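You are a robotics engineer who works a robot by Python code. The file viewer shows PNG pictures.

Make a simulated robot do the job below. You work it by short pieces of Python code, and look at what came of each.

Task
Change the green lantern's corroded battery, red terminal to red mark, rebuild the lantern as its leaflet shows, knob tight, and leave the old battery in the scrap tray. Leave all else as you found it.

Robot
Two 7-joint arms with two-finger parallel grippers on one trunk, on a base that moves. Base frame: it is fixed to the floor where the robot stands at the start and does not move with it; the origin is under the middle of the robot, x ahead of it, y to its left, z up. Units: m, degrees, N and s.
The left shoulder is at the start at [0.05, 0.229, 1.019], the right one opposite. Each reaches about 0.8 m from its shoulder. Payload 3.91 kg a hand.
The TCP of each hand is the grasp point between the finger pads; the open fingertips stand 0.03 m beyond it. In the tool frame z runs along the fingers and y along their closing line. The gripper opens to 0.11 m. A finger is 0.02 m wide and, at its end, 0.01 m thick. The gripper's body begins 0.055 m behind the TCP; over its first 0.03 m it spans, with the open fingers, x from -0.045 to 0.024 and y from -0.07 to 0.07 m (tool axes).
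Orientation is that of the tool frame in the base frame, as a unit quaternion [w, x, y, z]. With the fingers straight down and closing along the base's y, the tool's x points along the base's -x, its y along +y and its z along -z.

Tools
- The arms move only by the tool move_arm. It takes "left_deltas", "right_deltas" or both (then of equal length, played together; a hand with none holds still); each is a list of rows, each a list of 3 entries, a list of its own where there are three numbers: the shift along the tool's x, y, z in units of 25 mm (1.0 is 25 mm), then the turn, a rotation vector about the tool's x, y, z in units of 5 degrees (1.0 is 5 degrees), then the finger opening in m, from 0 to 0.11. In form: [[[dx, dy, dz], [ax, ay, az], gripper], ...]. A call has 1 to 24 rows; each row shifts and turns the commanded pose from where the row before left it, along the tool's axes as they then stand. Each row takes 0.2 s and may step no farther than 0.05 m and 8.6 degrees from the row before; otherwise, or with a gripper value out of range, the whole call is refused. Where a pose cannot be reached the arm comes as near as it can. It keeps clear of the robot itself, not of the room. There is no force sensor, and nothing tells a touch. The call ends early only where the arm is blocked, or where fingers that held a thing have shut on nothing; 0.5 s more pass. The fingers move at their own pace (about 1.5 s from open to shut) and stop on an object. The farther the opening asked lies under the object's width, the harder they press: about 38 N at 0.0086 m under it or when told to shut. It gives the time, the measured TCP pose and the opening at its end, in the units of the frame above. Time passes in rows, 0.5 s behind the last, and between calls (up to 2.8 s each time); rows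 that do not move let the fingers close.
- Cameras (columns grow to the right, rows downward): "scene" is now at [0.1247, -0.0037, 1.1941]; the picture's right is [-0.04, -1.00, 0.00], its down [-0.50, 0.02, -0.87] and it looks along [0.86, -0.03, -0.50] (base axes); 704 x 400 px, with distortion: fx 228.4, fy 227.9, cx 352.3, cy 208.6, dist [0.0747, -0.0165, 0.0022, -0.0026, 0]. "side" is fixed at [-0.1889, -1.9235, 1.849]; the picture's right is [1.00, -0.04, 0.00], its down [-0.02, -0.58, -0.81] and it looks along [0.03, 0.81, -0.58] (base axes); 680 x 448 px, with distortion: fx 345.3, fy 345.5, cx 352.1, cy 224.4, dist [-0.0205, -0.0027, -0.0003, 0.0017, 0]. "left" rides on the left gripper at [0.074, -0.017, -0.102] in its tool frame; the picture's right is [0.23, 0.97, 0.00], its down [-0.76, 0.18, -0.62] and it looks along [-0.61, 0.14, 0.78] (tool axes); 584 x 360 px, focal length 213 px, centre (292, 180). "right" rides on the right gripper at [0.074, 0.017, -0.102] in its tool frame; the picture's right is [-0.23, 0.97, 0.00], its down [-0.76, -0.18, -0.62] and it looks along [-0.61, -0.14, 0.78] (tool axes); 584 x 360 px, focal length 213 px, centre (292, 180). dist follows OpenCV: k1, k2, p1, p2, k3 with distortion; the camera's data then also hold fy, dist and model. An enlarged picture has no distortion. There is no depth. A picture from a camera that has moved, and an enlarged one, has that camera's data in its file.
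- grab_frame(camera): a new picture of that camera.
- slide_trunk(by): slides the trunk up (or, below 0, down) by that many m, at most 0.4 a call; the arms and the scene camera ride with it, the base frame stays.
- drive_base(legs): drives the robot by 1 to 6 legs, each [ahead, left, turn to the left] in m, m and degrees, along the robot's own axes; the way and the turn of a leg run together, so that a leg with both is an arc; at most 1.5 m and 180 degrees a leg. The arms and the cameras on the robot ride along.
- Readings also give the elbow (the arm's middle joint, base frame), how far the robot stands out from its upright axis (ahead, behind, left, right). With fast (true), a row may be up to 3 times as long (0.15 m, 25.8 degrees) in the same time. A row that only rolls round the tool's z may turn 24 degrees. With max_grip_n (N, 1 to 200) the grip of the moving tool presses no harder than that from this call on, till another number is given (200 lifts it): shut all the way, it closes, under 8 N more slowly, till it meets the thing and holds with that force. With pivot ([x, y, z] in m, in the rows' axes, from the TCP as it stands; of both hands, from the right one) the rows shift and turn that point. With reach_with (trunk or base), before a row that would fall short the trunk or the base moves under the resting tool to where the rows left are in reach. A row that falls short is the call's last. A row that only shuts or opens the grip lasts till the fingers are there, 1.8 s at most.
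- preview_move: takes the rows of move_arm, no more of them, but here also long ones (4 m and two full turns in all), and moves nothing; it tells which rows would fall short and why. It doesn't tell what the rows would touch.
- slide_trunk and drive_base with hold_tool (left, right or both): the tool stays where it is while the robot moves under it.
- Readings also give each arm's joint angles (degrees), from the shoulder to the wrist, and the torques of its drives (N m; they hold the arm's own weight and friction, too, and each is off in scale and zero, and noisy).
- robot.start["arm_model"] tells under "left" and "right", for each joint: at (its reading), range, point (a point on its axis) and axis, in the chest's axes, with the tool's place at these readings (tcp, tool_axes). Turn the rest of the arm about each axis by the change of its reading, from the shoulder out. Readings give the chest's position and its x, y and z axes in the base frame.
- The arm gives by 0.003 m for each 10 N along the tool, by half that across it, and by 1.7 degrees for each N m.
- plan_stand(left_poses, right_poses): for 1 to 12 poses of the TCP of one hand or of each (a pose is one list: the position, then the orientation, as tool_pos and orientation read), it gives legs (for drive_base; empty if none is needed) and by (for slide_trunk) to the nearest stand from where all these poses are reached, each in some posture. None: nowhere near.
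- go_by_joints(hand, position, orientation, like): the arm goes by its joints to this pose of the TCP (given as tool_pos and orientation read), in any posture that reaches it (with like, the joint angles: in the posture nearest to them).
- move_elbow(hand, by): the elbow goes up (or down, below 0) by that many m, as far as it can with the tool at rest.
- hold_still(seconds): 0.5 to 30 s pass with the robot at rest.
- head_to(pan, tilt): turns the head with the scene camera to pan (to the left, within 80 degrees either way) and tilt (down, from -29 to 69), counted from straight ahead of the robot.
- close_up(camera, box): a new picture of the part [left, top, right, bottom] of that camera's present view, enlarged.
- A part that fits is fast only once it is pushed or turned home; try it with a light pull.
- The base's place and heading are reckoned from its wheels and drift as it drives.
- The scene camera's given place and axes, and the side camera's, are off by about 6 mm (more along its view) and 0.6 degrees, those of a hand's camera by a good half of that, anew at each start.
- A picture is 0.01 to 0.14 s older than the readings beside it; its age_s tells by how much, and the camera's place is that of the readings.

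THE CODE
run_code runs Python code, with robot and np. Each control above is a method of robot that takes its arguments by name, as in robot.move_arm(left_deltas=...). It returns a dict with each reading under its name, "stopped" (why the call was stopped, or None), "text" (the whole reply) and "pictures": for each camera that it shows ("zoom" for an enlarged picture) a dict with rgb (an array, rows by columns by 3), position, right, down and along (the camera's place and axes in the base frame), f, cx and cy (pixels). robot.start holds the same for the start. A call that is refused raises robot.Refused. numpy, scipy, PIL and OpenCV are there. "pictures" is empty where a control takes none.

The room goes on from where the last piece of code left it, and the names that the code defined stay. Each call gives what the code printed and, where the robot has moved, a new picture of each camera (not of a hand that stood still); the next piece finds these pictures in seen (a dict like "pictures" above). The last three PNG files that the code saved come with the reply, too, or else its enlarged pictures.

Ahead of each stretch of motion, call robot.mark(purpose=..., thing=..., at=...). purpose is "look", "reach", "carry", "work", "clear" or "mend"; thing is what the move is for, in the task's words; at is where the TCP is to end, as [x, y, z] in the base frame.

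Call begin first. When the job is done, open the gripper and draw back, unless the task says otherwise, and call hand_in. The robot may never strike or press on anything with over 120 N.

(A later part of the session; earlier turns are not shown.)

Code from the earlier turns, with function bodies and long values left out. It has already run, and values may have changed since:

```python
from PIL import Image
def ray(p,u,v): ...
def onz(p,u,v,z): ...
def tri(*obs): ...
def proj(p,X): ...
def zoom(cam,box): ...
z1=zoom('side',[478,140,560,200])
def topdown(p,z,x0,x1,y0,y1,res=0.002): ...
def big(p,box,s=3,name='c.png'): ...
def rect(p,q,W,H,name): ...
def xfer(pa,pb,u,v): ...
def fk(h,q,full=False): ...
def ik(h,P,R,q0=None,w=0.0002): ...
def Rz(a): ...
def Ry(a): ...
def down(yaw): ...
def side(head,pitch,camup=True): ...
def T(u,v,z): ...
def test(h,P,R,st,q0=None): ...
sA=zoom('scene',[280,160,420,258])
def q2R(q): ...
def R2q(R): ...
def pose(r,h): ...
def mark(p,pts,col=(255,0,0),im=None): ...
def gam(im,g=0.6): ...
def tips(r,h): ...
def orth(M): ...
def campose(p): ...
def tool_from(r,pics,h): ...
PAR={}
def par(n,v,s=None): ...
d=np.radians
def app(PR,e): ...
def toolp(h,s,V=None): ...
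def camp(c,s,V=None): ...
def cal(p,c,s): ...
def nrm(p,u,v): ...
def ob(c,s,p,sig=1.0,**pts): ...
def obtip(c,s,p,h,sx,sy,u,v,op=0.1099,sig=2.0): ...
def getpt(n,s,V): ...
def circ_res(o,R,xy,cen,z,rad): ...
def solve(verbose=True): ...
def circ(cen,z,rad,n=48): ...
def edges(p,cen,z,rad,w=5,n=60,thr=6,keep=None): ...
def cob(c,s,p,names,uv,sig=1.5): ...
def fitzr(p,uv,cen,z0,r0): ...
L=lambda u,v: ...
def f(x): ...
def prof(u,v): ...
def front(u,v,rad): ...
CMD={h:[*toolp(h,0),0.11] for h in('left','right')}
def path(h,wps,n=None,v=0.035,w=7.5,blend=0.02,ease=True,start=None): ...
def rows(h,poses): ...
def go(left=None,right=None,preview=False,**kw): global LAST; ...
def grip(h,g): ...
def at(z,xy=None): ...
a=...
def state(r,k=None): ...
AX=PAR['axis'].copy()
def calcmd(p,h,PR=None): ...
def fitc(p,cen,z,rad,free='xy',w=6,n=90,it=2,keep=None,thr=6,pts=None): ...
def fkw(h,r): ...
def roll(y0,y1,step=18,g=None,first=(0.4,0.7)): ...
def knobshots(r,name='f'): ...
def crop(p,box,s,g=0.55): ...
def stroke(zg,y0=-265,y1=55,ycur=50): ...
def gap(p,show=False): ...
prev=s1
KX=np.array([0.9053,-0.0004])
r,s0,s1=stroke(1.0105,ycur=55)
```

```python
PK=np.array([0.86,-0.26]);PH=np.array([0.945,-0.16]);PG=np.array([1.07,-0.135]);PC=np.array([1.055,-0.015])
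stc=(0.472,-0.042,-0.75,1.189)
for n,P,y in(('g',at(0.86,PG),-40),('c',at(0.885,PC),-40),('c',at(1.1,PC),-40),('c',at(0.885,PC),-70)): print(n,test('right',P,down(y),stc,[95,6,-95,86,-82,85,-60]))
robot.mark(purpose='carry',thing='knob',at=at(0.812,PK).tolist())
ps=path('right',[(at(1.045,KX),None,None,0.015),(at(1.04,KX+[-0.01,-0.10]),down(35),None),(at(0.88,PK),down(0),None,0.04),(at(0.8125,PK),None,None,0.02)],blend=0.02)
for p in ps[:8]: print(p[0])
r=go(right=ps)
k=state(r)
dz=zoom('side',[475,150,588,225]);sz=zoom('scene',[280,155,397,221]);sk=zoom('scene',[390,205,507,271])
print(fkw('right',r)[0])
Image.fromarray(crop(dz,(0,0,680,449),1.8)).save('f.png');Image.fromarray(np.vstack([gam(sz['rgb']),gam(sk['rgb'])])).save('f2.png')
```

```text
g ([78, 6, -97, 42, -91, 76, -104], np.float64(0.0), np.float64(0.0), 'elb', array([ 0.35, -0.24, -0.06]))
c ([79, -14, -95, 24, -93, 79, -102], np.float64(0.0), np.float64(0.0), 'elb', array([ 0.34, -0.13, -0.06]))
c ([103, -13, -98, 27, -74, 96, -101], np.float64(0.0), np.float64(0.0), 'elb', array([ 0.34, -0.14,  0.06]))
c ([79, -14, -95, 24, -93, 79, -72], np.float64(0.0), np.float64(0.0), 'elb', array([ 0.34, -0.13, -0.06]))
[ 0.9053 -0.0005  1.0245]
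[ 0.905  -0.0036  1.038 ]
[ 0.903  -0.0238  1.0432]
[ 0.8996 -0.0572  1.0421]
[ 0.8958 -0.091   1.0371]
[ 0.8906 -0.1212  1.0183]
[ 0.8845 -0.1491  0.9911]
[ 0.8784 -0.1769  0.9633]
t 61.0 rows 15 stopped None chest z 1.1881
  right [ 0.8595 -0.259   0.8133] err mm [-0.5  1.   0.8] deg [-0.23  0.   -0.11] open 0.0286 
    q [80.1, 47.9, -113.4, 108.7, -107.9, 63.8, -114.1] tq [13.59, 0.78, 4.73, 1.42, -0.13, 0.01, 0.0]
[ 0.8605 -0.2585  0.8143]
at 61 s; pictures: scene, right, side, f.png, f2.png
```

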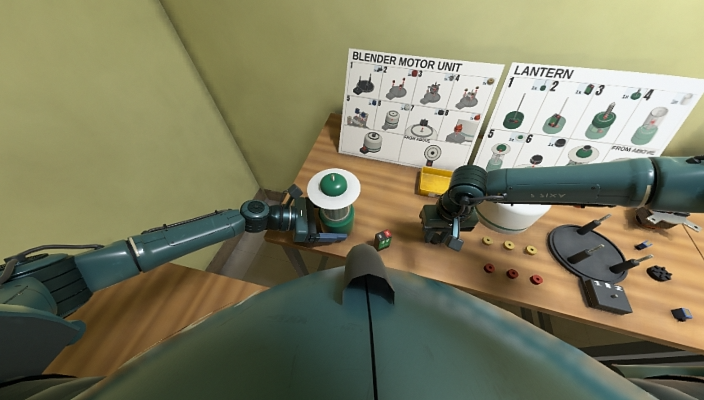

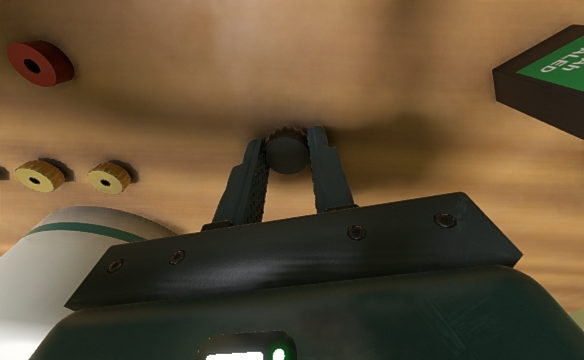

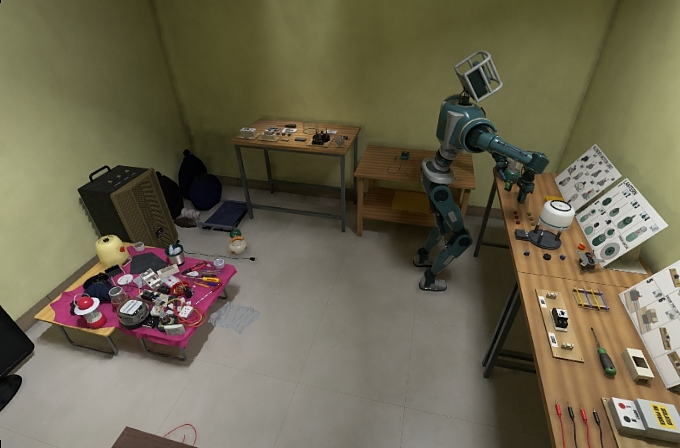

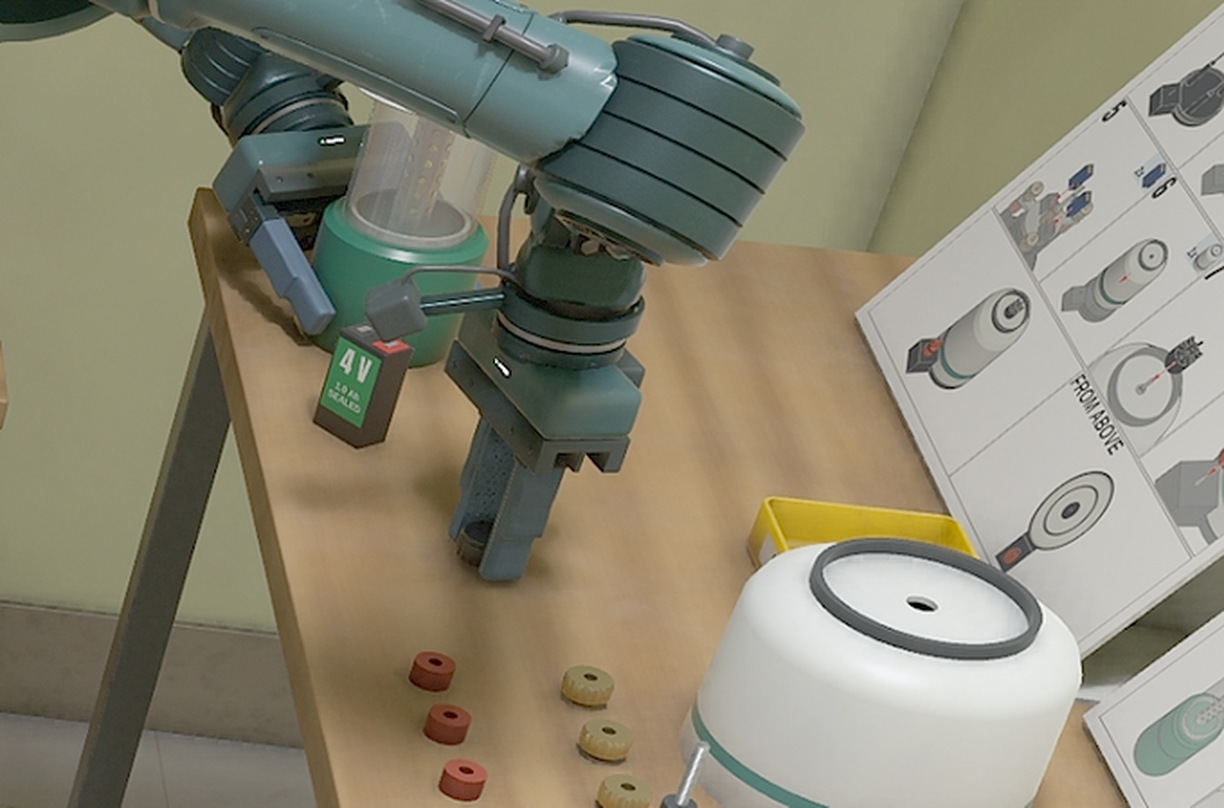

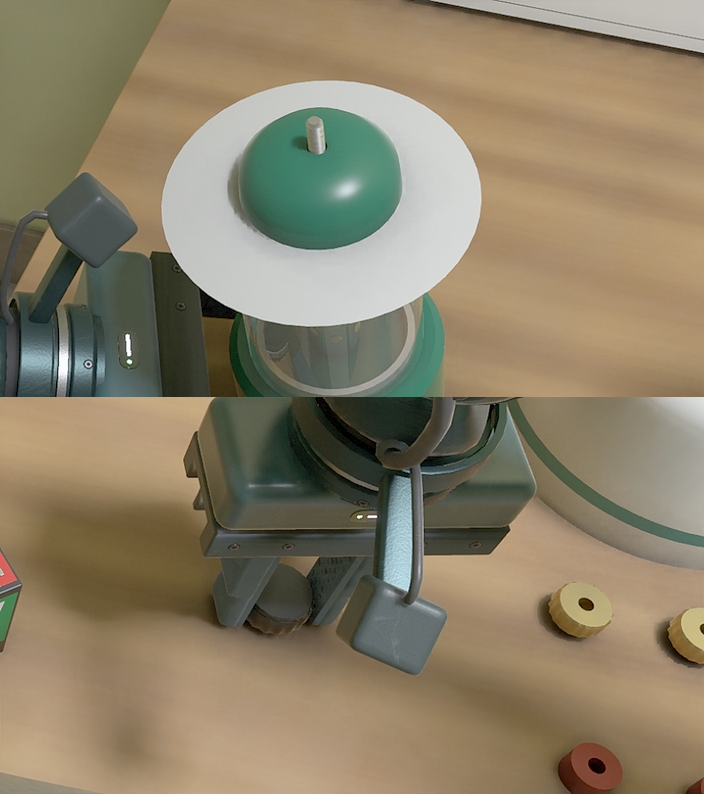

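```python
cs=cal(sz,'scene',k)
def onaxis(p,u,v,ax=None):
    ax=AX if ax is None else ax
    o_,d_=ray(p,u,v); n=np.r_[ax-o_[:2],0];n/=np.linalg.norm(n); return o_+d_*((np.r_[ax,0]-o_)@n)/(d_@n)
print('rod top',onaxis(cs,314,120.5),'hole',onaxis(cs,316.5,147), fitc(cs,AX,*PAR['c_hat'],'xy'))
sz_hat0=sz
cr=cal(r['pictures']['right'],'right',k)
print('batt corners',tri((cr,493,69),(cal(sA,'scene',0),508,353)),tri((cr,493,69),(cal(z1,'side',0),259,386)),tri((cr,495,100),(cal(z1,'side',0),276,380)))
r=go(right=[[at(0.8105,PK),down(0),0.0],[at(0.8105,PK),down(0),0.0]]);print(fkw('right',r)[0])
robot.mark(purpose='clear',thing='knob',at=at(0.86,PK).tolist())
r=go(right=grip('right',0.05))
zk=zoom('right',[220,90,382,190]);print(fitc(calcmd(zk,'right'),PK,0.795,0.0142,'xyz',w=10))
robot.mark(purpose='reach',thing='lantern hat',at=at(0.983).tolist())
ps=path('right',[(at(0.88,PK),None,0.06,0.03),(at(1.06,AX+[-0.01,-0.11]),None,0.08,0.04),(at(1.055,AX),None,0.08,0.03),(at(0.983,AX),None,0.08,0.018)],blend=0.018)
for p in ps[-9:]: print(p[0])
r=go(right=ps)
a=zoom('right',[170,20,430,200]);print(fkw('right',r)[0],fitc(calcmd(a,'right'),AX,*PAR['c_hat'],'xyz',w=10))
Image.fromarray(np.vstack([gam(zk['rgb']),gam(a['rgb'])])).save('f.png')
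```

```text
rod top [ 0.9064 -0.0006  0.9871] hole [ 0.9064 -0.0005  0.9736] (array([ 0.9071, -0.0006,  0.9465,  0.0589]), 90, 0.35)
Traceback (most recent call last):
  File "code29", line 8, in <module>
    cr=cal(r['pictures']['right'],'right',k)
           ~~~~~~~~~~~~~^^^^^^^^^
KeyError: 'right'
at 61 s; pictures: none, as the robot has not moved
```

```python
cr=cal(robot.grab_frame(camera='right')['pictures']['right'],'right',k)
print('batt corners',tri((cr,493,69),(cal(sA,'scene',0),508,353)),tri((cr,493,69),(cal(z1,'side',0),259,386)),tri((cr,495,100),(cal(z1,'side',0),276,380)))
r=go(right=[[at(0.8105,PK),down(0),0.0]]);print(fkw('right',r)[0])
robot.mark(purpose='clear',thing='knob',at=at(0.86,PK).tolist())
r=go(right=grip('right',0.05))
zk=zoom('right',[220,90,382,190]);CK=[x for x in CMD['right']]
robot.mark(purpose='reach',thing='lantern hat',at=at(0.983).tolist())
ps=path('right',[(at(0.88,PK),None,0.06,0.03),(at(1.06,AX+[-0.01,-0.12]),None,0.08,0.04),(at(1.06,AX),None,0.08,0.03),(at(0.983,AX),None,0.08,0.018)],blend=0.018)
for p in ps[-9:]: print(p[0])
r=go(right=ps)
a=zoom('right',[170,20,430,200])
Image.fromarray(np.vstack([gam(zk['rgb']),gam(a['rgb'])])).save('f.png')
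print(fkw('right',r)[0],fitc(calcmd(a,'right'),AX,*PAR['c_hat'],'xyz',w=10))
print(fitc(calcmd(zk,'right',CK[:2]),PK,0.795,0.0142,'xyz',w=10))
```

```text
batt corners (array([ 0.8398, -0.1374,  0.7804]), [0.0002, 0.0002]) (array([ 0.8383, -0.1405,  0.7842]), [0.0001, 0.0001]) (array([ 0.855 , -0.1351,  0.7862]), [0.0006, 0.0006])
t 61.5 rows 1 stopped None chest z 1.1881
  right [ 0.8595 -0.2591  0.8133] err mm [-0.5  0.9  2.8] deg [-0.11 -0.11 -0.11] open 0.0286 
    q [80.0, 48.0, -113.4, 108.7, -107.8, 63.6, -114.3] tq [10.61, 0.43, 3.96, 0.07, -0.36, 0.0, -0.02]
[ 0.8599 -0.2585  0.8137]
t 62.3 rows 1 stopped None chest z 1.188
  right [ 0.8587 -0.2604  0.8106] err mm [-1.3 -0.4  0.1] deg [-0.11 -0.11 -0.11] open 0.0497 
    q [79.7, 48.0, -113.5, 108.5, -108.1, 63.3, -114.4] tq [13.86, -0.05, 5.31, 1.43, -0.1, 0.08, 0.04]
[ 0.8994 -0.0857  1.0599]
[ 0.9018 -0.057   1.06  ]
[ 0.9042 -0.0284  1.0599]
[ 0.906  -0.0063  1.0558]
[ 0.9064 -0.001   1.0417]
[ 0.9065 -0.0008  1.0245]
[ 0.9065 -0.0008  1.0072]
[ 0.9065 -0.0008  0.9899]
[ 0.9065 -0.0008  0.983 ]
t 66.3 rows 18 stopped None chest z 1.189
  right [ 0.9048 -0.0001  0.9831] err mm [-1.7  0.7  0.1] deg [-0.11  0.   -0.23] open 0.0807 
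    q [96.1, 5.6, -100.3, 86.0, -83.2, 81.0, -101.3] tq [17.18, 0.53, 5.99, -0.09, -0.13, -0.09, 0.06]
[ 0.9062 -0.0003  0.9828] (array([ 0.9072, -0.0006,  0.9459,  0.0589]), 67, 0.18)
(array([ 0.8579, -0.2584,  0.7998,  0.0142]), 78, 0.67)
at 66 s; pictures: scene, right, side, f.png
```

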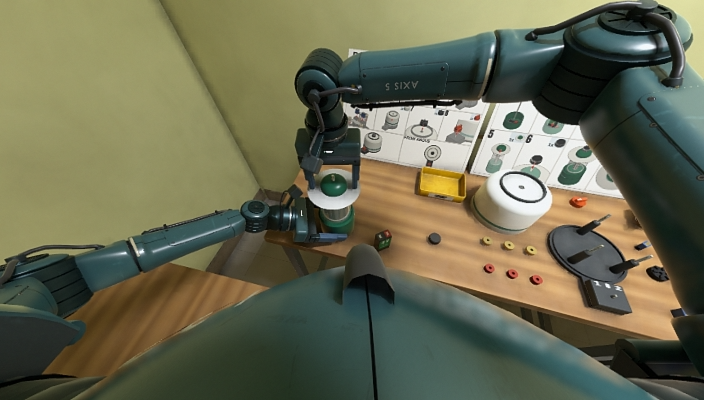

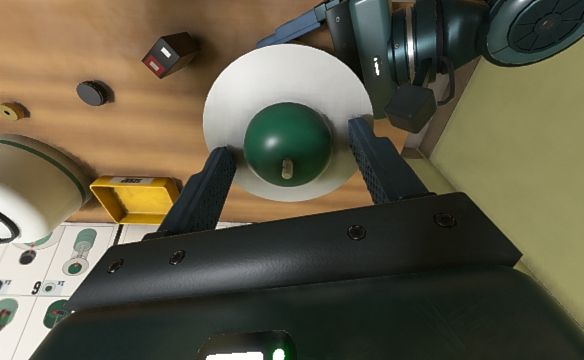

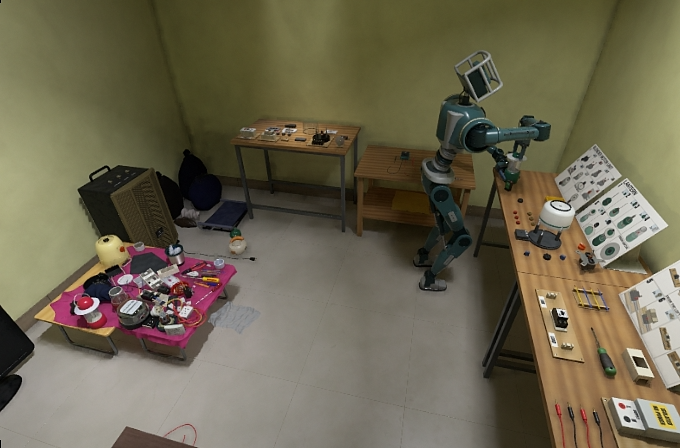

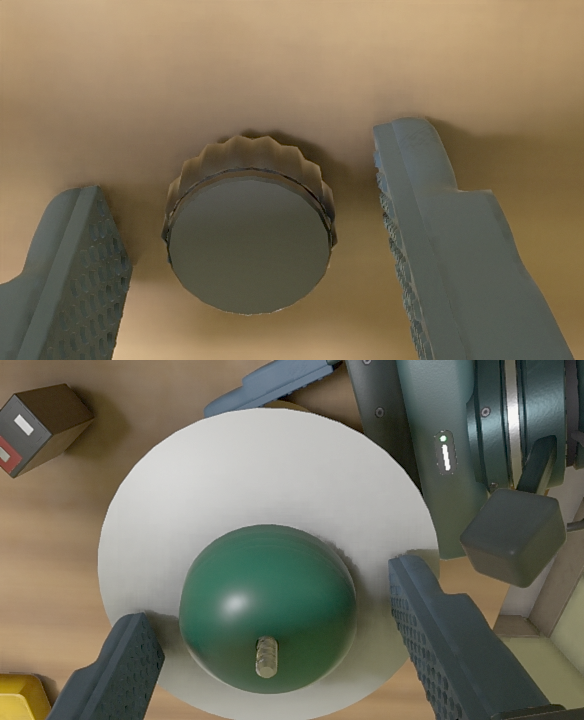

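```python
r=go(right=grip('right',0.0),max_grip_n=20)
hat_g=zoom('right',[170,20,430,200]);print(fkw('right',r)[0],fitc(calcmd(hat_g,'right'),AX,*PAR['c_hat'],'xyz',w=10))
assert 0.054<r['right_opening']<0.061
robot.mark(purpose='carry',thing='lantern hat',at=at(0.82,PH).tolist())
r=go(right=path('right',[(at(1.05),None,None,0.015)]))
hat_u=zoom('right',[170,20,430,200]);print(fkw('right',r)[0],fitc(calcmd(hat_u,'right'),AX,0.9465+0.067,0.0589,'xyz',w=10))
dz=zoom('side',[465,120,578,195]);sz=zoom('scene',[270,140,400,225])
Image.fromarray(crop(dz,(150,0,500,400),2.2)).save('f.png');Image.fromarray(gam(sz['rgb'])).save('f2.png');Image.fromarray(gam(hat_u['rgb'])).save('f3.png')
```

```text
t 67.6 rows 1 stopped None chest z 1.189
  right [ 0.9049 -0.0002  0.9833] err mm [-1.6  0.6  0.3] deg [-0.23  0.   -0.23] open 0.0564 
    q [96.1, 5.7, -100.2, 85.9, -83.2, 81.0, -101.3] tq [17.56, 0.13, 6.36, -0.3, -0.05, 0.01, 0.02]
[ 0.9072 -0.0006  0.9835] (array([ 0.9071, -0.0006,  0.9456,  0.0589]), 63, 0.16)
t 69.1 rows 6 stopped None chest z 1.189
  right [ 0.9063 -0.0004  1.0501] err mm [-0.2  0.4  0.1] deg [-0.23  0.11 -0.34] open 0.0563 
    q [101.8, 6.1, -95.2, 85.2, -78.0, 87.4, -102.3] tq [17.87, 0.24, 6.28, -0.54, -0.02, 0.02, -0.04]
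[ 0.9069 -0.0011  1.0499] (array([ 0.9071, -0.0006,  1.0127,  0.0589]), 64, 0.14)
at 69 s; pictures: scene, right, side, f.png, f2.png, f3.png
```

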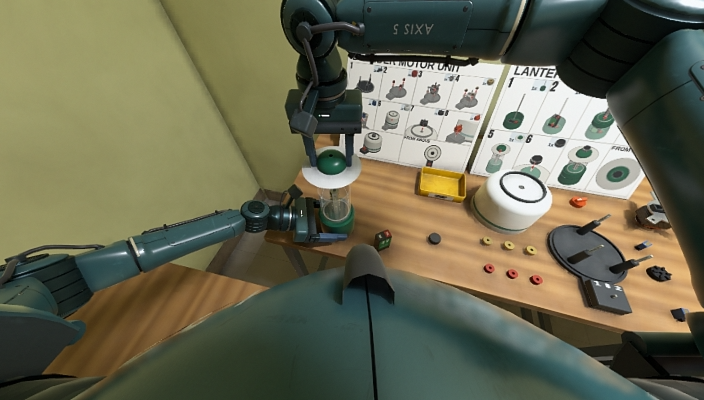

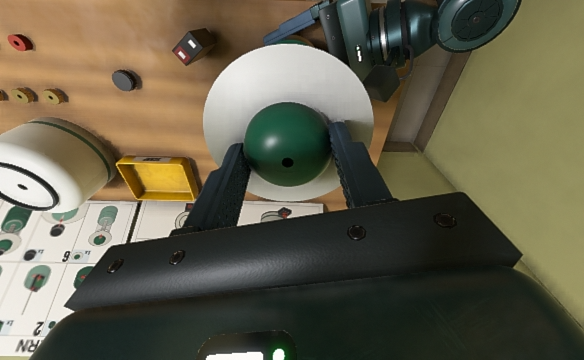

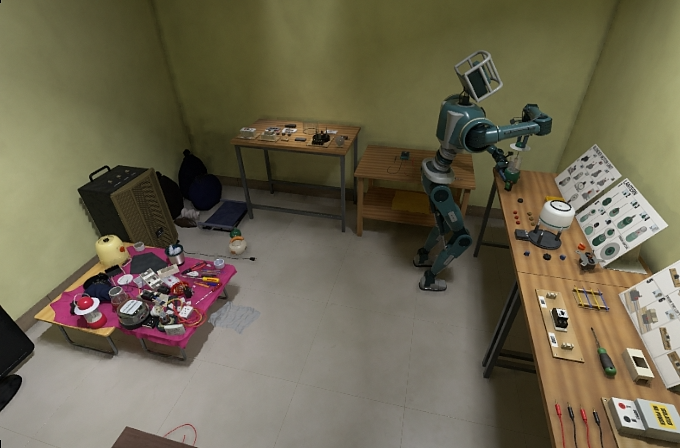

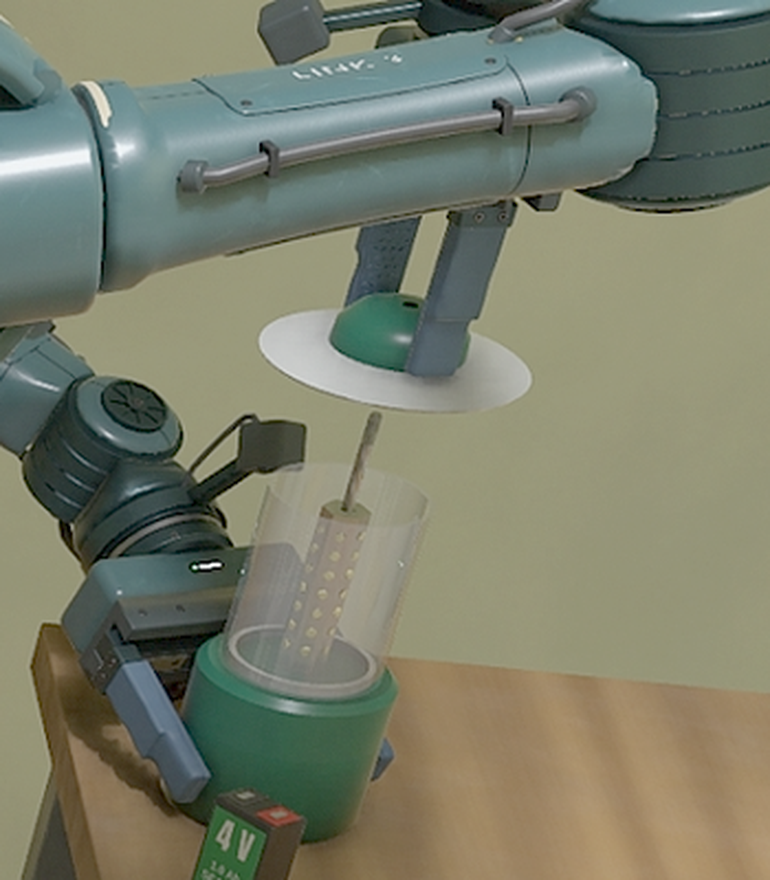

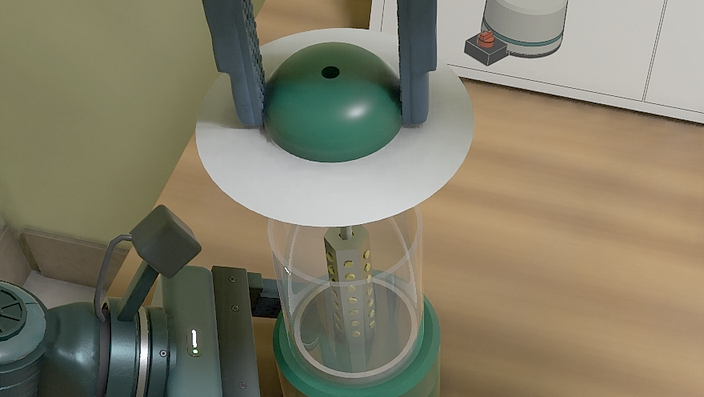

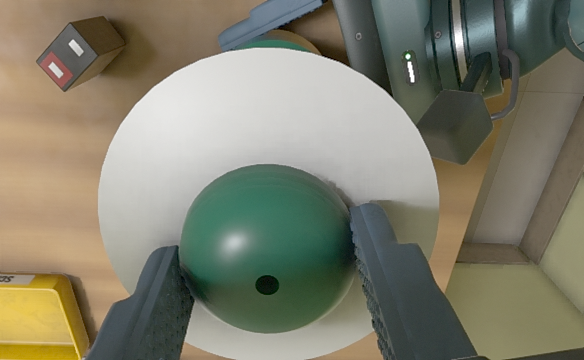

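```python
r=go(right=path('right',[(at(1.045,AX+(PH-AX)*0.8),None,None),(at(0.88,PH),None,None,0.04),(at(0.822,PH),None,None,0.018)],blend=0.02))
print(fkw('right',r)[0])
k=state(r)
a=zoom('right',[170,20,430,200]);print(fitc(calcmd(a,'right'),PH,0.785,0.0589,'xyz',w=10))
dz=zoom('side',[475,145,588,220]);sz=zoom('scene',[280,165,397,231])
Image.fromarray(crop(dz,(0,0,680,449),1.6)).save('f.png');Image.fromarray(crop(sz,(150,0,500,397),2.5,0.7)).save('f2.png')
```

```text
t 72.1 rows 13 stopped None chest z 1.1897
  right [ 0.9464 -0.16    0.8234] err mm [1.4 0.  1.4] deg [-0.23  0.   -0.23] open 0.0563 
    q [80.8, 25.5, -109.4, 85.4, -97.2, 66.4, -117.7] tq [14.79, -0.5, 4.49, -0.01, -0.19, -0.36, -0.09]
[ 0.9465 -0.1601  0.8232]
(array([ 0.9456, -0.1598,  0.7848,  0.0589]), 64, 0.18)
at 72 s; pictures: scene, right, side, f.png, f2.png
```

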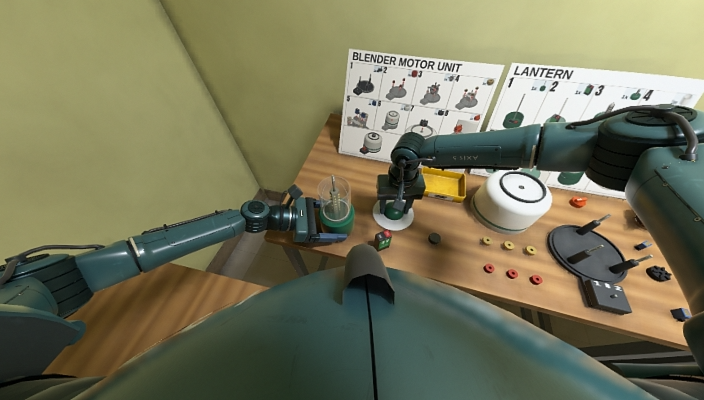

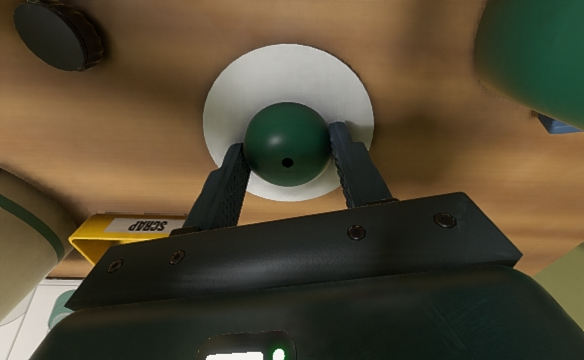

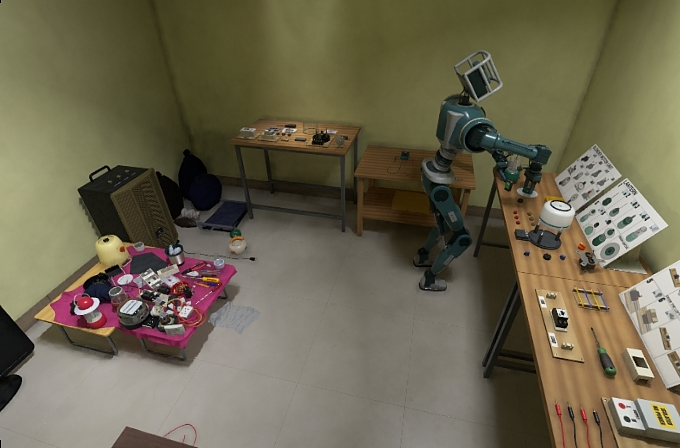

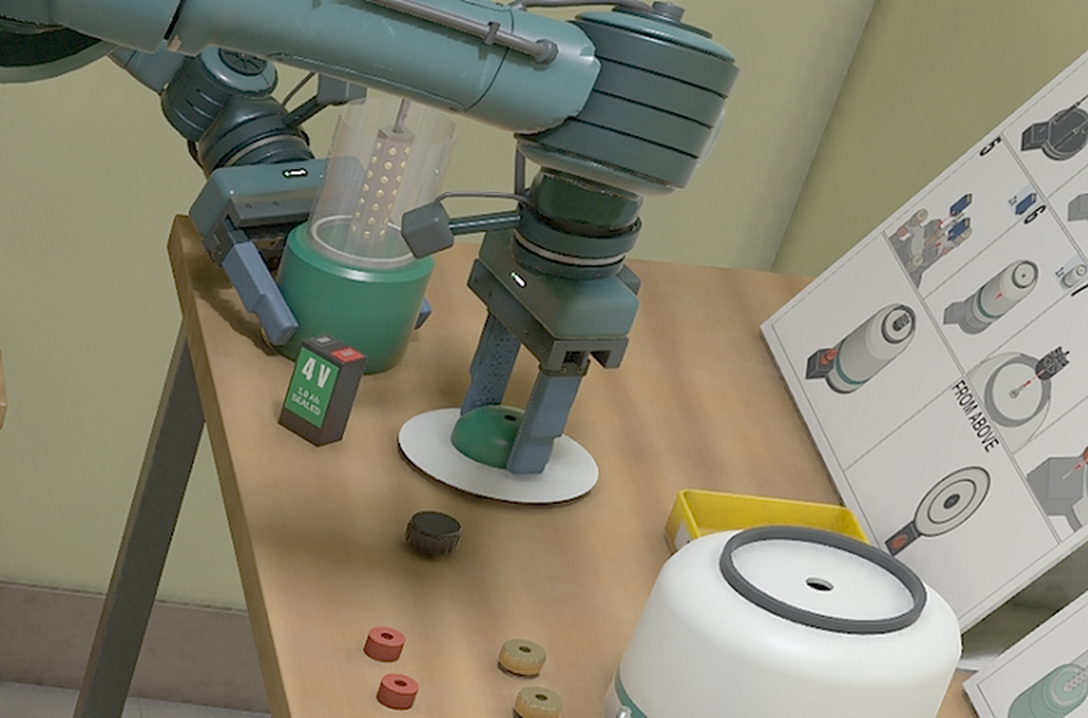

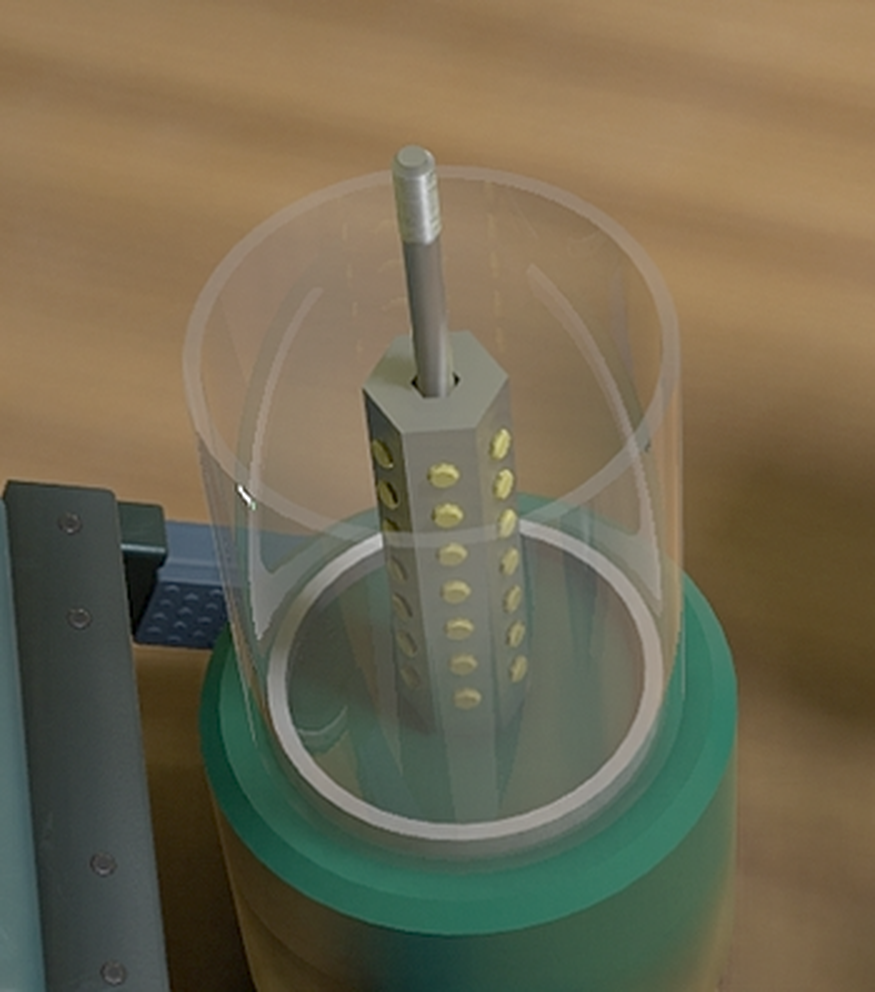

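```python
FREE=[([100.1,33.7,-62.4,115.8,-66.0,115.2,-90.4],14.08),([115.5,3.8,-108.6,84.5,-62.3,77.3,82.7],16.23),([118.3,0.5,-118.9,85.4,-56.7,67.5,144.9],17.3),([117.2,-1.0,-122.0,86.1,-56.9,63.6,155.2],17.33),([97.1,6.5,-95.5,86.2,-82.6,85.6,-156.6],17.89),([79.7,48.0,-113.5,108.5,-108.1,63.3,-114.4],13.86),([96.1,5.6,-100.3,86.0,-83.2,81.0,-101.3],17.18),([101.8,6.1,-95.2,85.2,-78.0,87.4,-102.3],17.87)]
def feat(q):
    P,R,pts=fk('right',q,True); return [pts[3][0]-0.05,0.8*pts[5][0]+0.2*P[0]-0.05]
CO=np.linalg.lstsq(np.array([feat(q) for q,_ in FREE]),np.array([t for _,t in FREE]),rcond=None)[0];print(CO,[round(t-np.dot(feat(q),CO),2) for q,t in FREE])
def fz(r):
    q=r['right_joint angles']; return round((np.dot(feat(q),CO)-r['right_joint torques'][0])/(fk('right',q)[0][0]-0.05),1)
print('push N',fz(r))
cs=cal(sz,'scene',k);C=lambda u,v:(150+u/2.5,v/2.5)
print('rod top',onaxis(cs,*C(413,156)),'col top',onaxis(cs,*C(436,381)))
print('globe',fitc(cs,AX,0.948,0.037,'yzr',pts=np.array([C(183,365),C(681,345),C(432,166),C(440,548),C(250,232),C(610,222)]),it=1))
zc=onaxis(cs,*C(436,381))[2]
hx=np.array([onz(cs,*C(*a),zc) for a in((362,390),(396,336),(469,330),(510,376),(477,428),(401,434))])
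print(hx.mean(0),[ (round(np.degrees(np.arctan2(*(h-hx.mean(0))[1::-1])),1),round(np.linalg.norm(h-hx.mean(0)),4)) for h in hx])
print('hole',onz(cs,*C(411,383),zc),onz(cs,*C(461,379),zc))
print('left cam',camp('left',k)[0]-at(0))
sz_col0=sz
```

```text
[29.2532 22.5977] [np.float64(0.04), np.float64(-0.74), np.float64(0.44), np.float64(0.45), np.float64(0.19), np.float64(-0.15), np.float64(-0.53), np.float64(0.29)]
push N 7.3
rod top [ 0.9065 -0.0009  0.9861] col top [ 0.9065 -0.0009  0.9374]
globe (array([ 0.9065, -0.0007,  0.9448,  0.037 ]), 6, 0.23)
[ 0.9063 -0.0008  0.9374] [(np.float64(97.4), np.float64(0.0111)), (np.float64(34.9), np.float64(0.0111)), (np.float64(-24.7), np.float64(0.0112)), (np.float64(-84.7), np.float64(0.0112)), (np.float64(-144.3), np.float64(0.011)), (np.float64(154.1), np.float64(0.0111))]
hole [0.9061 0.0029 0.9374] [ 0.9068 -0.0046  0.9374]
left cam [0.0061 0.0884 0.9213]
at 72 s; pictures: none, as the robot has not moved
```

```python
PG=np.array([1.062,-0.142]);PC=np.array([1.042,-0.033]);YC=-24.5
robot.mark(purpose='clear',thing='lantern hat',at=at(0.88,PH).tolist())
r=go(right=grip('right',0.075))
robot.mark(purpose='reach',thing='lantern globe',at=at(0.945).tolist())
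ps=path('right',[(at(0.88,PH),None,0.085,0.03),(at(1.055,AX+(PH-AX)*0.8),down(-15),0.092,0.04),(at(1.045,AX),down(YC),0.092,0.03),(at(0.945,AX),None,0.092,0.02)],blend=0.018)
for p in ps: print(p[0])
r=go(right=ps)
a=zoom('right',[170,20,430,200]);print(fkw('right',r)[0],fz(r))
c=calcmd(a,'right');print(fitc(c,AX,0.945,0.037,'xy',w=5),fitc(c,AX,0.851,0.046,'xy',w=5))
Image.fromarray(gam(mark(c,np.vstack([circ(AX,0.945,0.037),circ(AX,0.851,0.046),at(0.9865)])))).save('f.png')
```

```text
t 72.9 rows 1 stopped None chest z 1.1895
  right [ 0.946  -0.1603  0.8212] err mm [ 1.  -0.3 -0.8] deg [-0.23  0.11 -0.23] open 0.0752 
    q [80.6, 25.4, -109.4, 85.3, -97.3, 66.2, -117.7] tq [18.59, 0.01, 5.78, 0.74, -0.08, 0.01, -0.04]
[ 0.945  -0.16    0.8398]
[ 0.9449 -0.1595  0.8701]
[ 0.9439 -0.1553  0.905 ]
[ 0.9422 -0.1485  0.9434]
[ 0.9405 -0.1414  0.9821]
[ 0.9388 -0.1342  1.0203]
[ 0.9357 -0.1215  1.0483]
[ 0.9296 -0.0962  1.0524]
[ 0.9227 -0.0677  1.0503]
[ 0.9157 -0.0391  1.048 ]
[ 0.9094 -0.0128  1.0443]
[ 0.9066 -0.0016  1.0315]
[ 0.9065 -0.0008  1.0122]
[ 0.9065 -0.0008  0.9924]
[ 0.9065 -0.0008  0.9727]
[ 0.9065 -0.0008  0.9529]
[ 0.9065 -0.0008  0.945 ]
t 76.8 rows 17 stopped None chest z 1.1898
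  right [0.9068 0.0006 0.9448] err mm [ 0.3  1.4 -0.2] deg [-0.16 -0.2  -0.46] open 0.0922 
    q [92.9, 4.7, -103.7, 84.6, -86.0, 77.0, -76.8] tq [17.82, 0.36, 5.97, 0.13, -0.1, -0.11, -0.07]
[0.9088 0.0002 0.9434] -0.1
(array([ 0.9054, -0.0017,  0.945 ,  0.037 ]), 59, 0.25) (array([ 0.9054, -0.0014,  0.851 ,  0.046 ]), 68, 0.18)
at 77 s; pictures: scene, right, side, f.png
```

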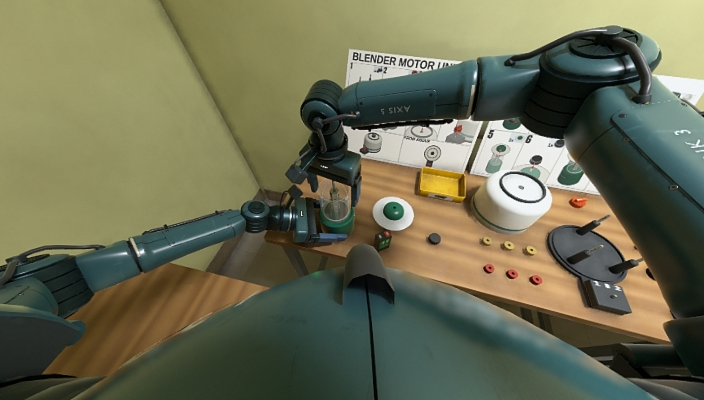

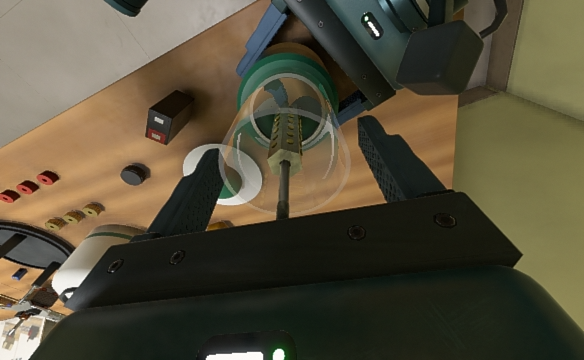

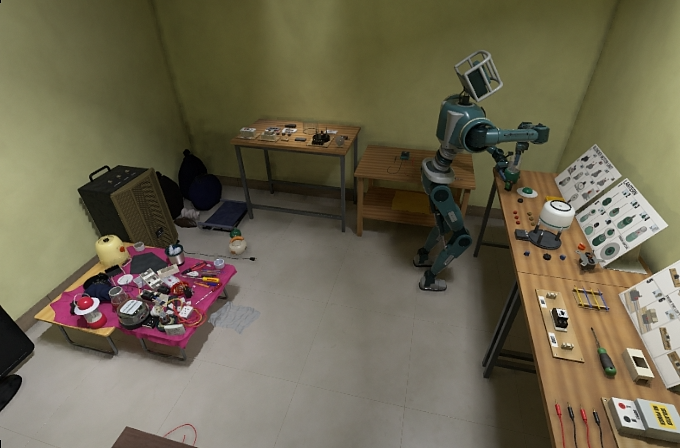

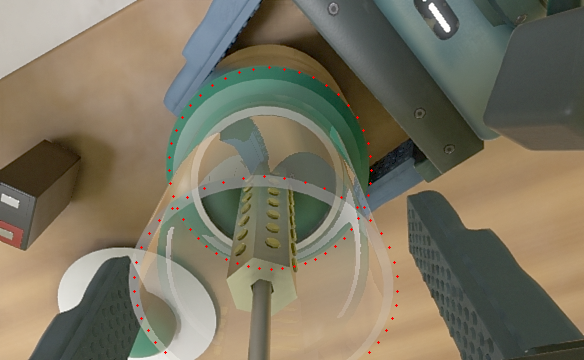

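```python
GX=np.array([0.9055,-0.0015])
r=go(right=[[at(0.945,GX),down(YC),0.086],[at(0.945,GX),down(YC),0.0]],max_grip_n=15)
globe_g=zoom('right',[170,20,430,230]);print(fkw('right',r)[0])
assert 0.068<r['right_opening']<0.077
robot.mark(purpose='carry',thing='lantern globe',at=at(0.869,PG).tolist())
r=go(right=path('right',[(at(0.96,GX),None,None,0.012),(at(1.10,GX),None,None,0.03)],blend=0.01))
print(fkw('right',r)[0],fz(r))
globe_u=zoom('right',[170,20,430,230]);sz=zoom('scene',[260,120,420,245])
Image.fromarray(np.hstack([gam(globe_g['rgb']),gam(globe_u['rgb'])])).save('f.png');Image.fromarray(gam(sz['rgb'])).save('f2.png')
```

```text
t 78.1 rows 2 stopped None chest z 1.1898
  right [0.9061 0.0002 0.9437] err mm [ 0.6  1.7 -1.3] deg [-0.18 -0.31 -0.46] open 0.0746 
    q [93.0, 4.9, -103.7, 85.0, -86.0, 77.0, -76.6] tq [17.66, 0.01, 6.03, -0.11, -0.06, 0.02, 0.0]
[ 0.9079 -0.0006  0.9439]
t 79.9 rows 7 stopped None chest z 1.1898
  right [ 0.9075 -0.0012  1.0982] err mm [ 2.   0.3 -1.8] deg [-0.07 -0.34 -0.46] open 0.0745 
    q [106.1, 5.7, -92.3, 82.6, -74.3, 91.5, -79.0] tq [17.49, 0.46, 6.26, -0.84, -0.07, -0.02, -0.06]
[ 0.9092 -0.0007  1.0972] -0.1
at 80 s; pictures: scene, right, side, f.png, f2.png
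```

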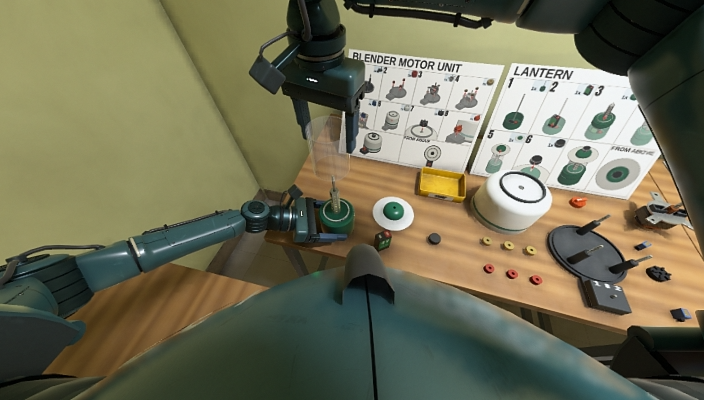

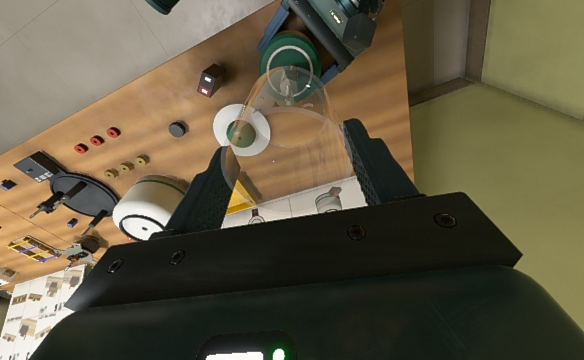

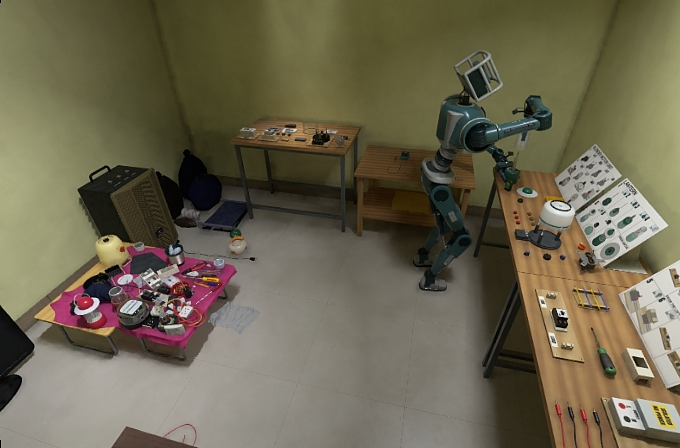

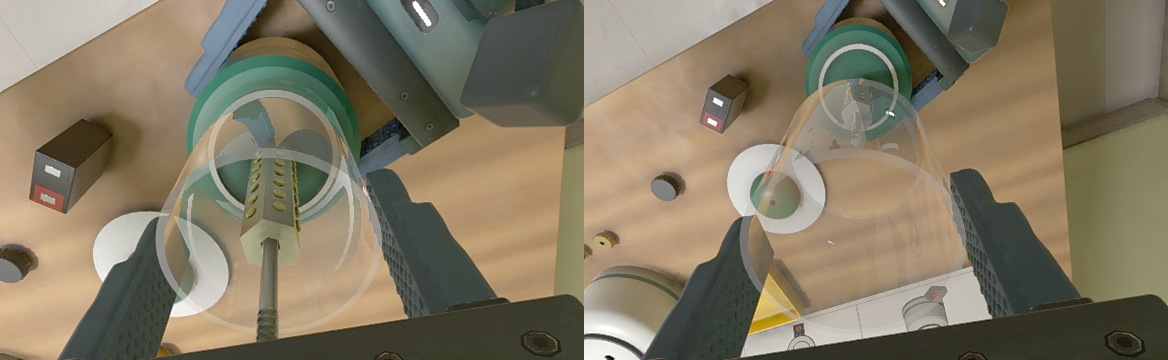

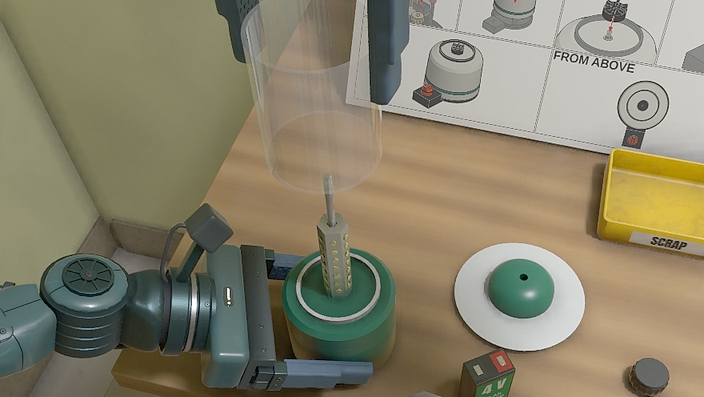

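```python
r=go(right=path('right',[(at(1.09,GX+(PG-GX)*0.7),None,None),(at(0.94,PG),None,None,0.038),(at(0.869,PG),None,None,0.017)],blend=0.02))
print(fkw('right',r)[0],fz(r))
dz=zoom('side',[475,145,588,220]);Image.fromarray(crop(dz,(0,0,680,449),1.6)).save('f.png')
sz=zoom('scene',[280,165,397,231]);Image.fromarray(crop(sz,(150,0,500,397),2.5,0.7)).save('f2.png')
```

```text
t 83.0 rows 14 stopped None chest z 1.1887
  right [ 1.0604 -0.1427  0.8711] err mm [-1.6 -0.7  2.1] deg [ 0.    0.   -0.32] open 0.0745 
    q [81.9, 9.5, -102.6, 48.7, -86.9, 74.3, -116.3] tq [22.17, 0.07, 4.85, 0.21, -0.1, -0.09, 0.05]
[ 1.0615 -0.1418  0.8709] -1.9
at 83 s; pictures: scene, right, side, f.png, f2.png
```

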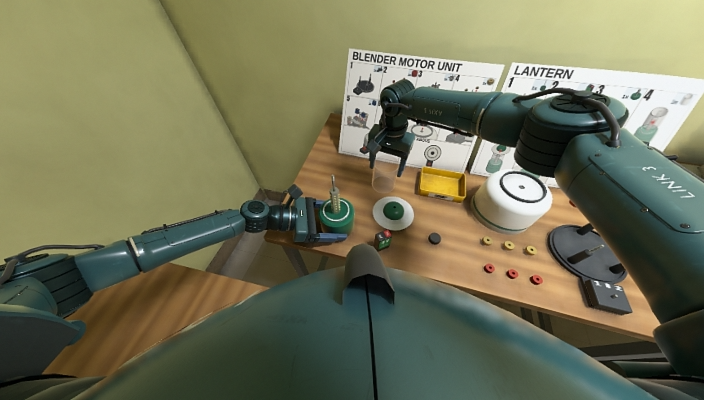

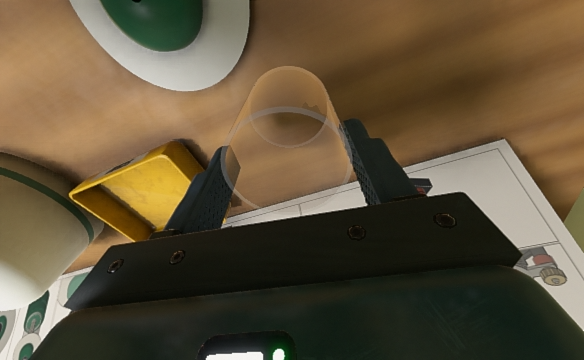

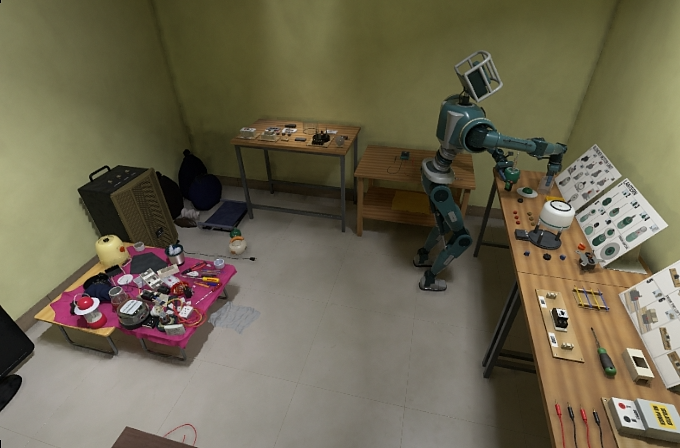

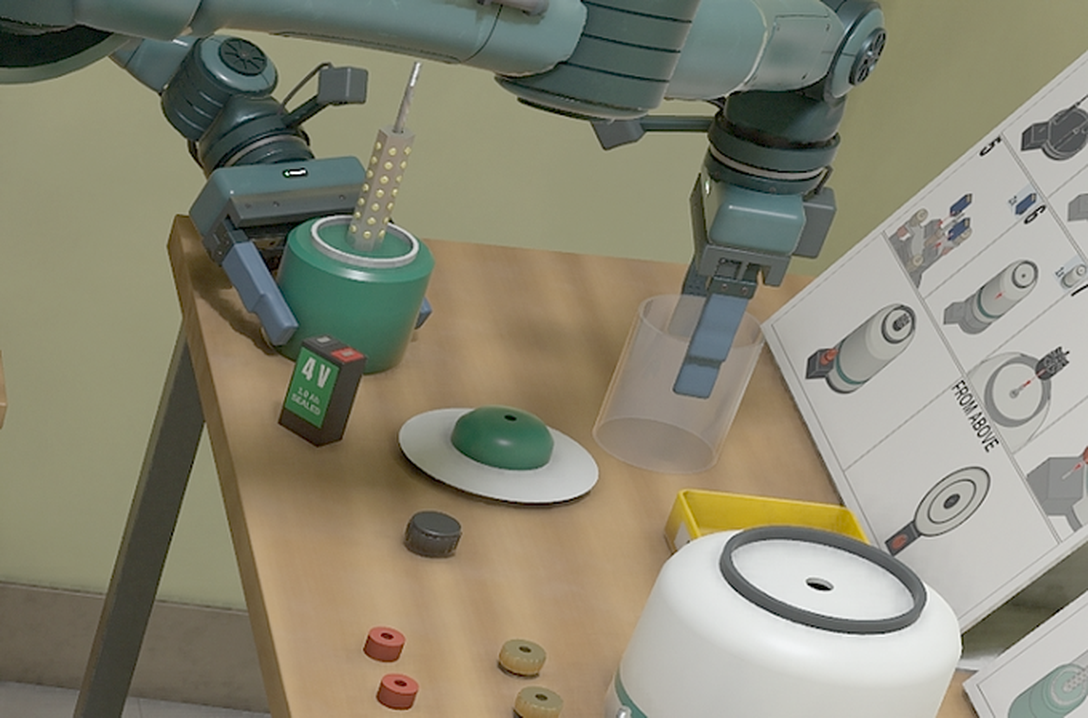

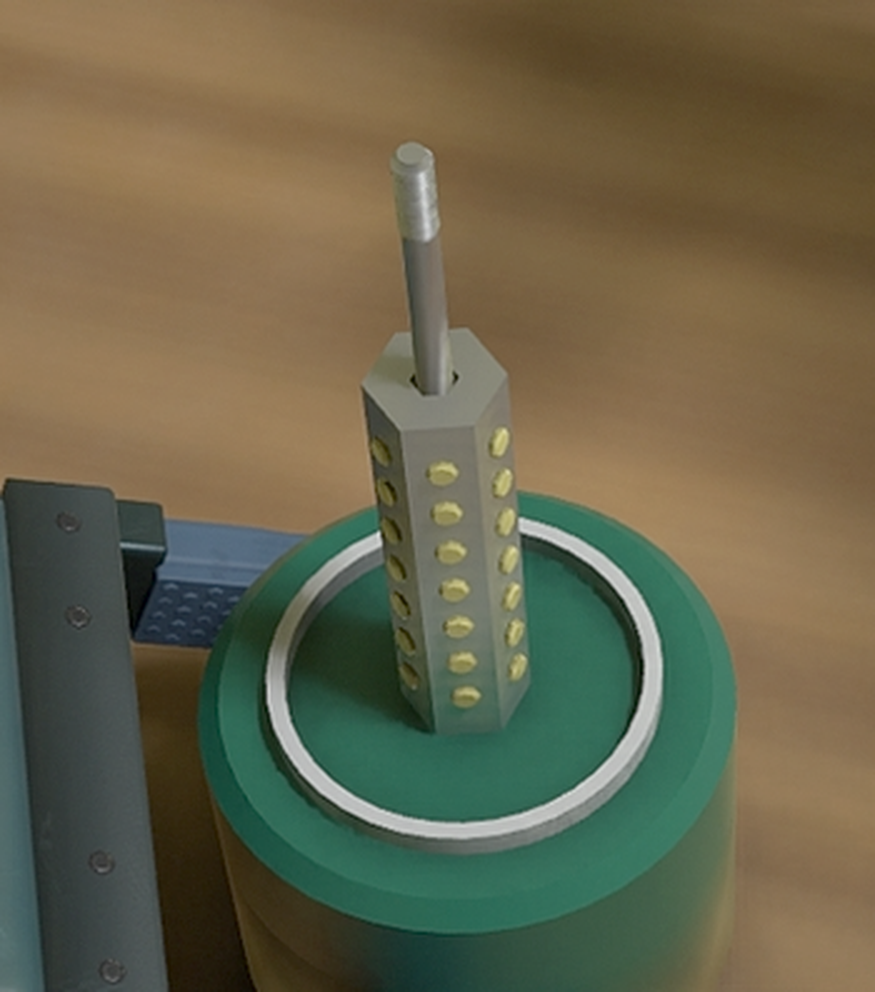

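```python
r=go(right=[[at(0.865,PG),down(YC),0.0]]);print(fkw('right',r)[0],fz(r))
assert fz(r)>0, 'no touch yet'
robot.mark(purpose='clear',thing='lantern globe',at=at(0.93,PG).tolist())
r=go(right=grip('right',0.093))
robot.mark(purpose='reach',thing='lantern cover with LED column',at=at(0.942).tolist())
ps=path('right',[(at(0.93,PG),None,0.093,0.028),(at(1.055,AX+(PG-AX)*0.5),None,0.06,0.04),(at(1.045,AX),None,0.045,0.03),(at(0.942,AX),None,0.045,0.02)],blend=0.018)
r=go(right=ps)
a=zoom('right',[170,20,430,230]);print(fkw('right',r)[0],fz(r))
c=calcmd(a,'right');print(fitc(c,AX,0.851,0.046,'xy',w=5))
hexp=lambda cen,z,a0=35.5:np.array([[cen[0]+0.0111*np.cos(d(a0+60*i)),cen[1]+0.0111*np.sin(d(a0+60*i)),z] for i in range(6)])
b=zoom('right',[237,135,334,195]);cb=calcmd(b,'right')
Image.fromarray(np.vstack([gam(mark(c,np.vstack([circ(AX,0.851,0.046),at(0.9865)]))),gam(mark(cb,hexp(AX,0.9374)))])).save('f.png')
```

```text
t 83.4 rows 1 stopped None chest z 1.1888
  right [ 1.062 -0.142  0.869] err mm [0. 0. 4.] deg [-0.16 -0.2  -0.46] open 0.0745 
    q [81.8, 9.4, -102.6, 48.4, -87.0, 74.2, -116.3] tq [17.64, -0.57, 3.56, -0.31, -0.22, -0.73, -0.04]
[ 1.0623 -0.1423  0.8701] 6.5
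t 84.2 rows 1 stopped None chest z 1.1886
  right [ 1.061  -0.1438  0.8653] err mm [-1.  -1.8  0.3] deg [-0.16 -0.2  -0.46] open 0.0935 
    q [81.4, 9.4, -102.8, 48.2, -87.1, 73.8, -116.4] tq [21.2, -0.13, 4.68, 0.17, -0.1, -0.03, 0.05]
t 88.0 rows 16 stopped None chest z 1.1889
  right [ 0.9079 -0.0036  0.9408] err mm [ 1.4 -2.8 -1.2] deg [-0.2   0.16  0.13] open 0.0442 
    q [92.6, 5.2, -103.6, 84.7, -86.1, 77.2, -77.4] tq [18.41, 0.12, 6.13, 0.29, -0.07, 0.02, 0.04]
[ 0.9095 -0.0032  0.942 ] -1.5
(array([ 0.908 , -0.0017,  0.851 ,  0.046 ]), 41, 0.55)
at 88 s; pictures: scene, right, side, f.png
```

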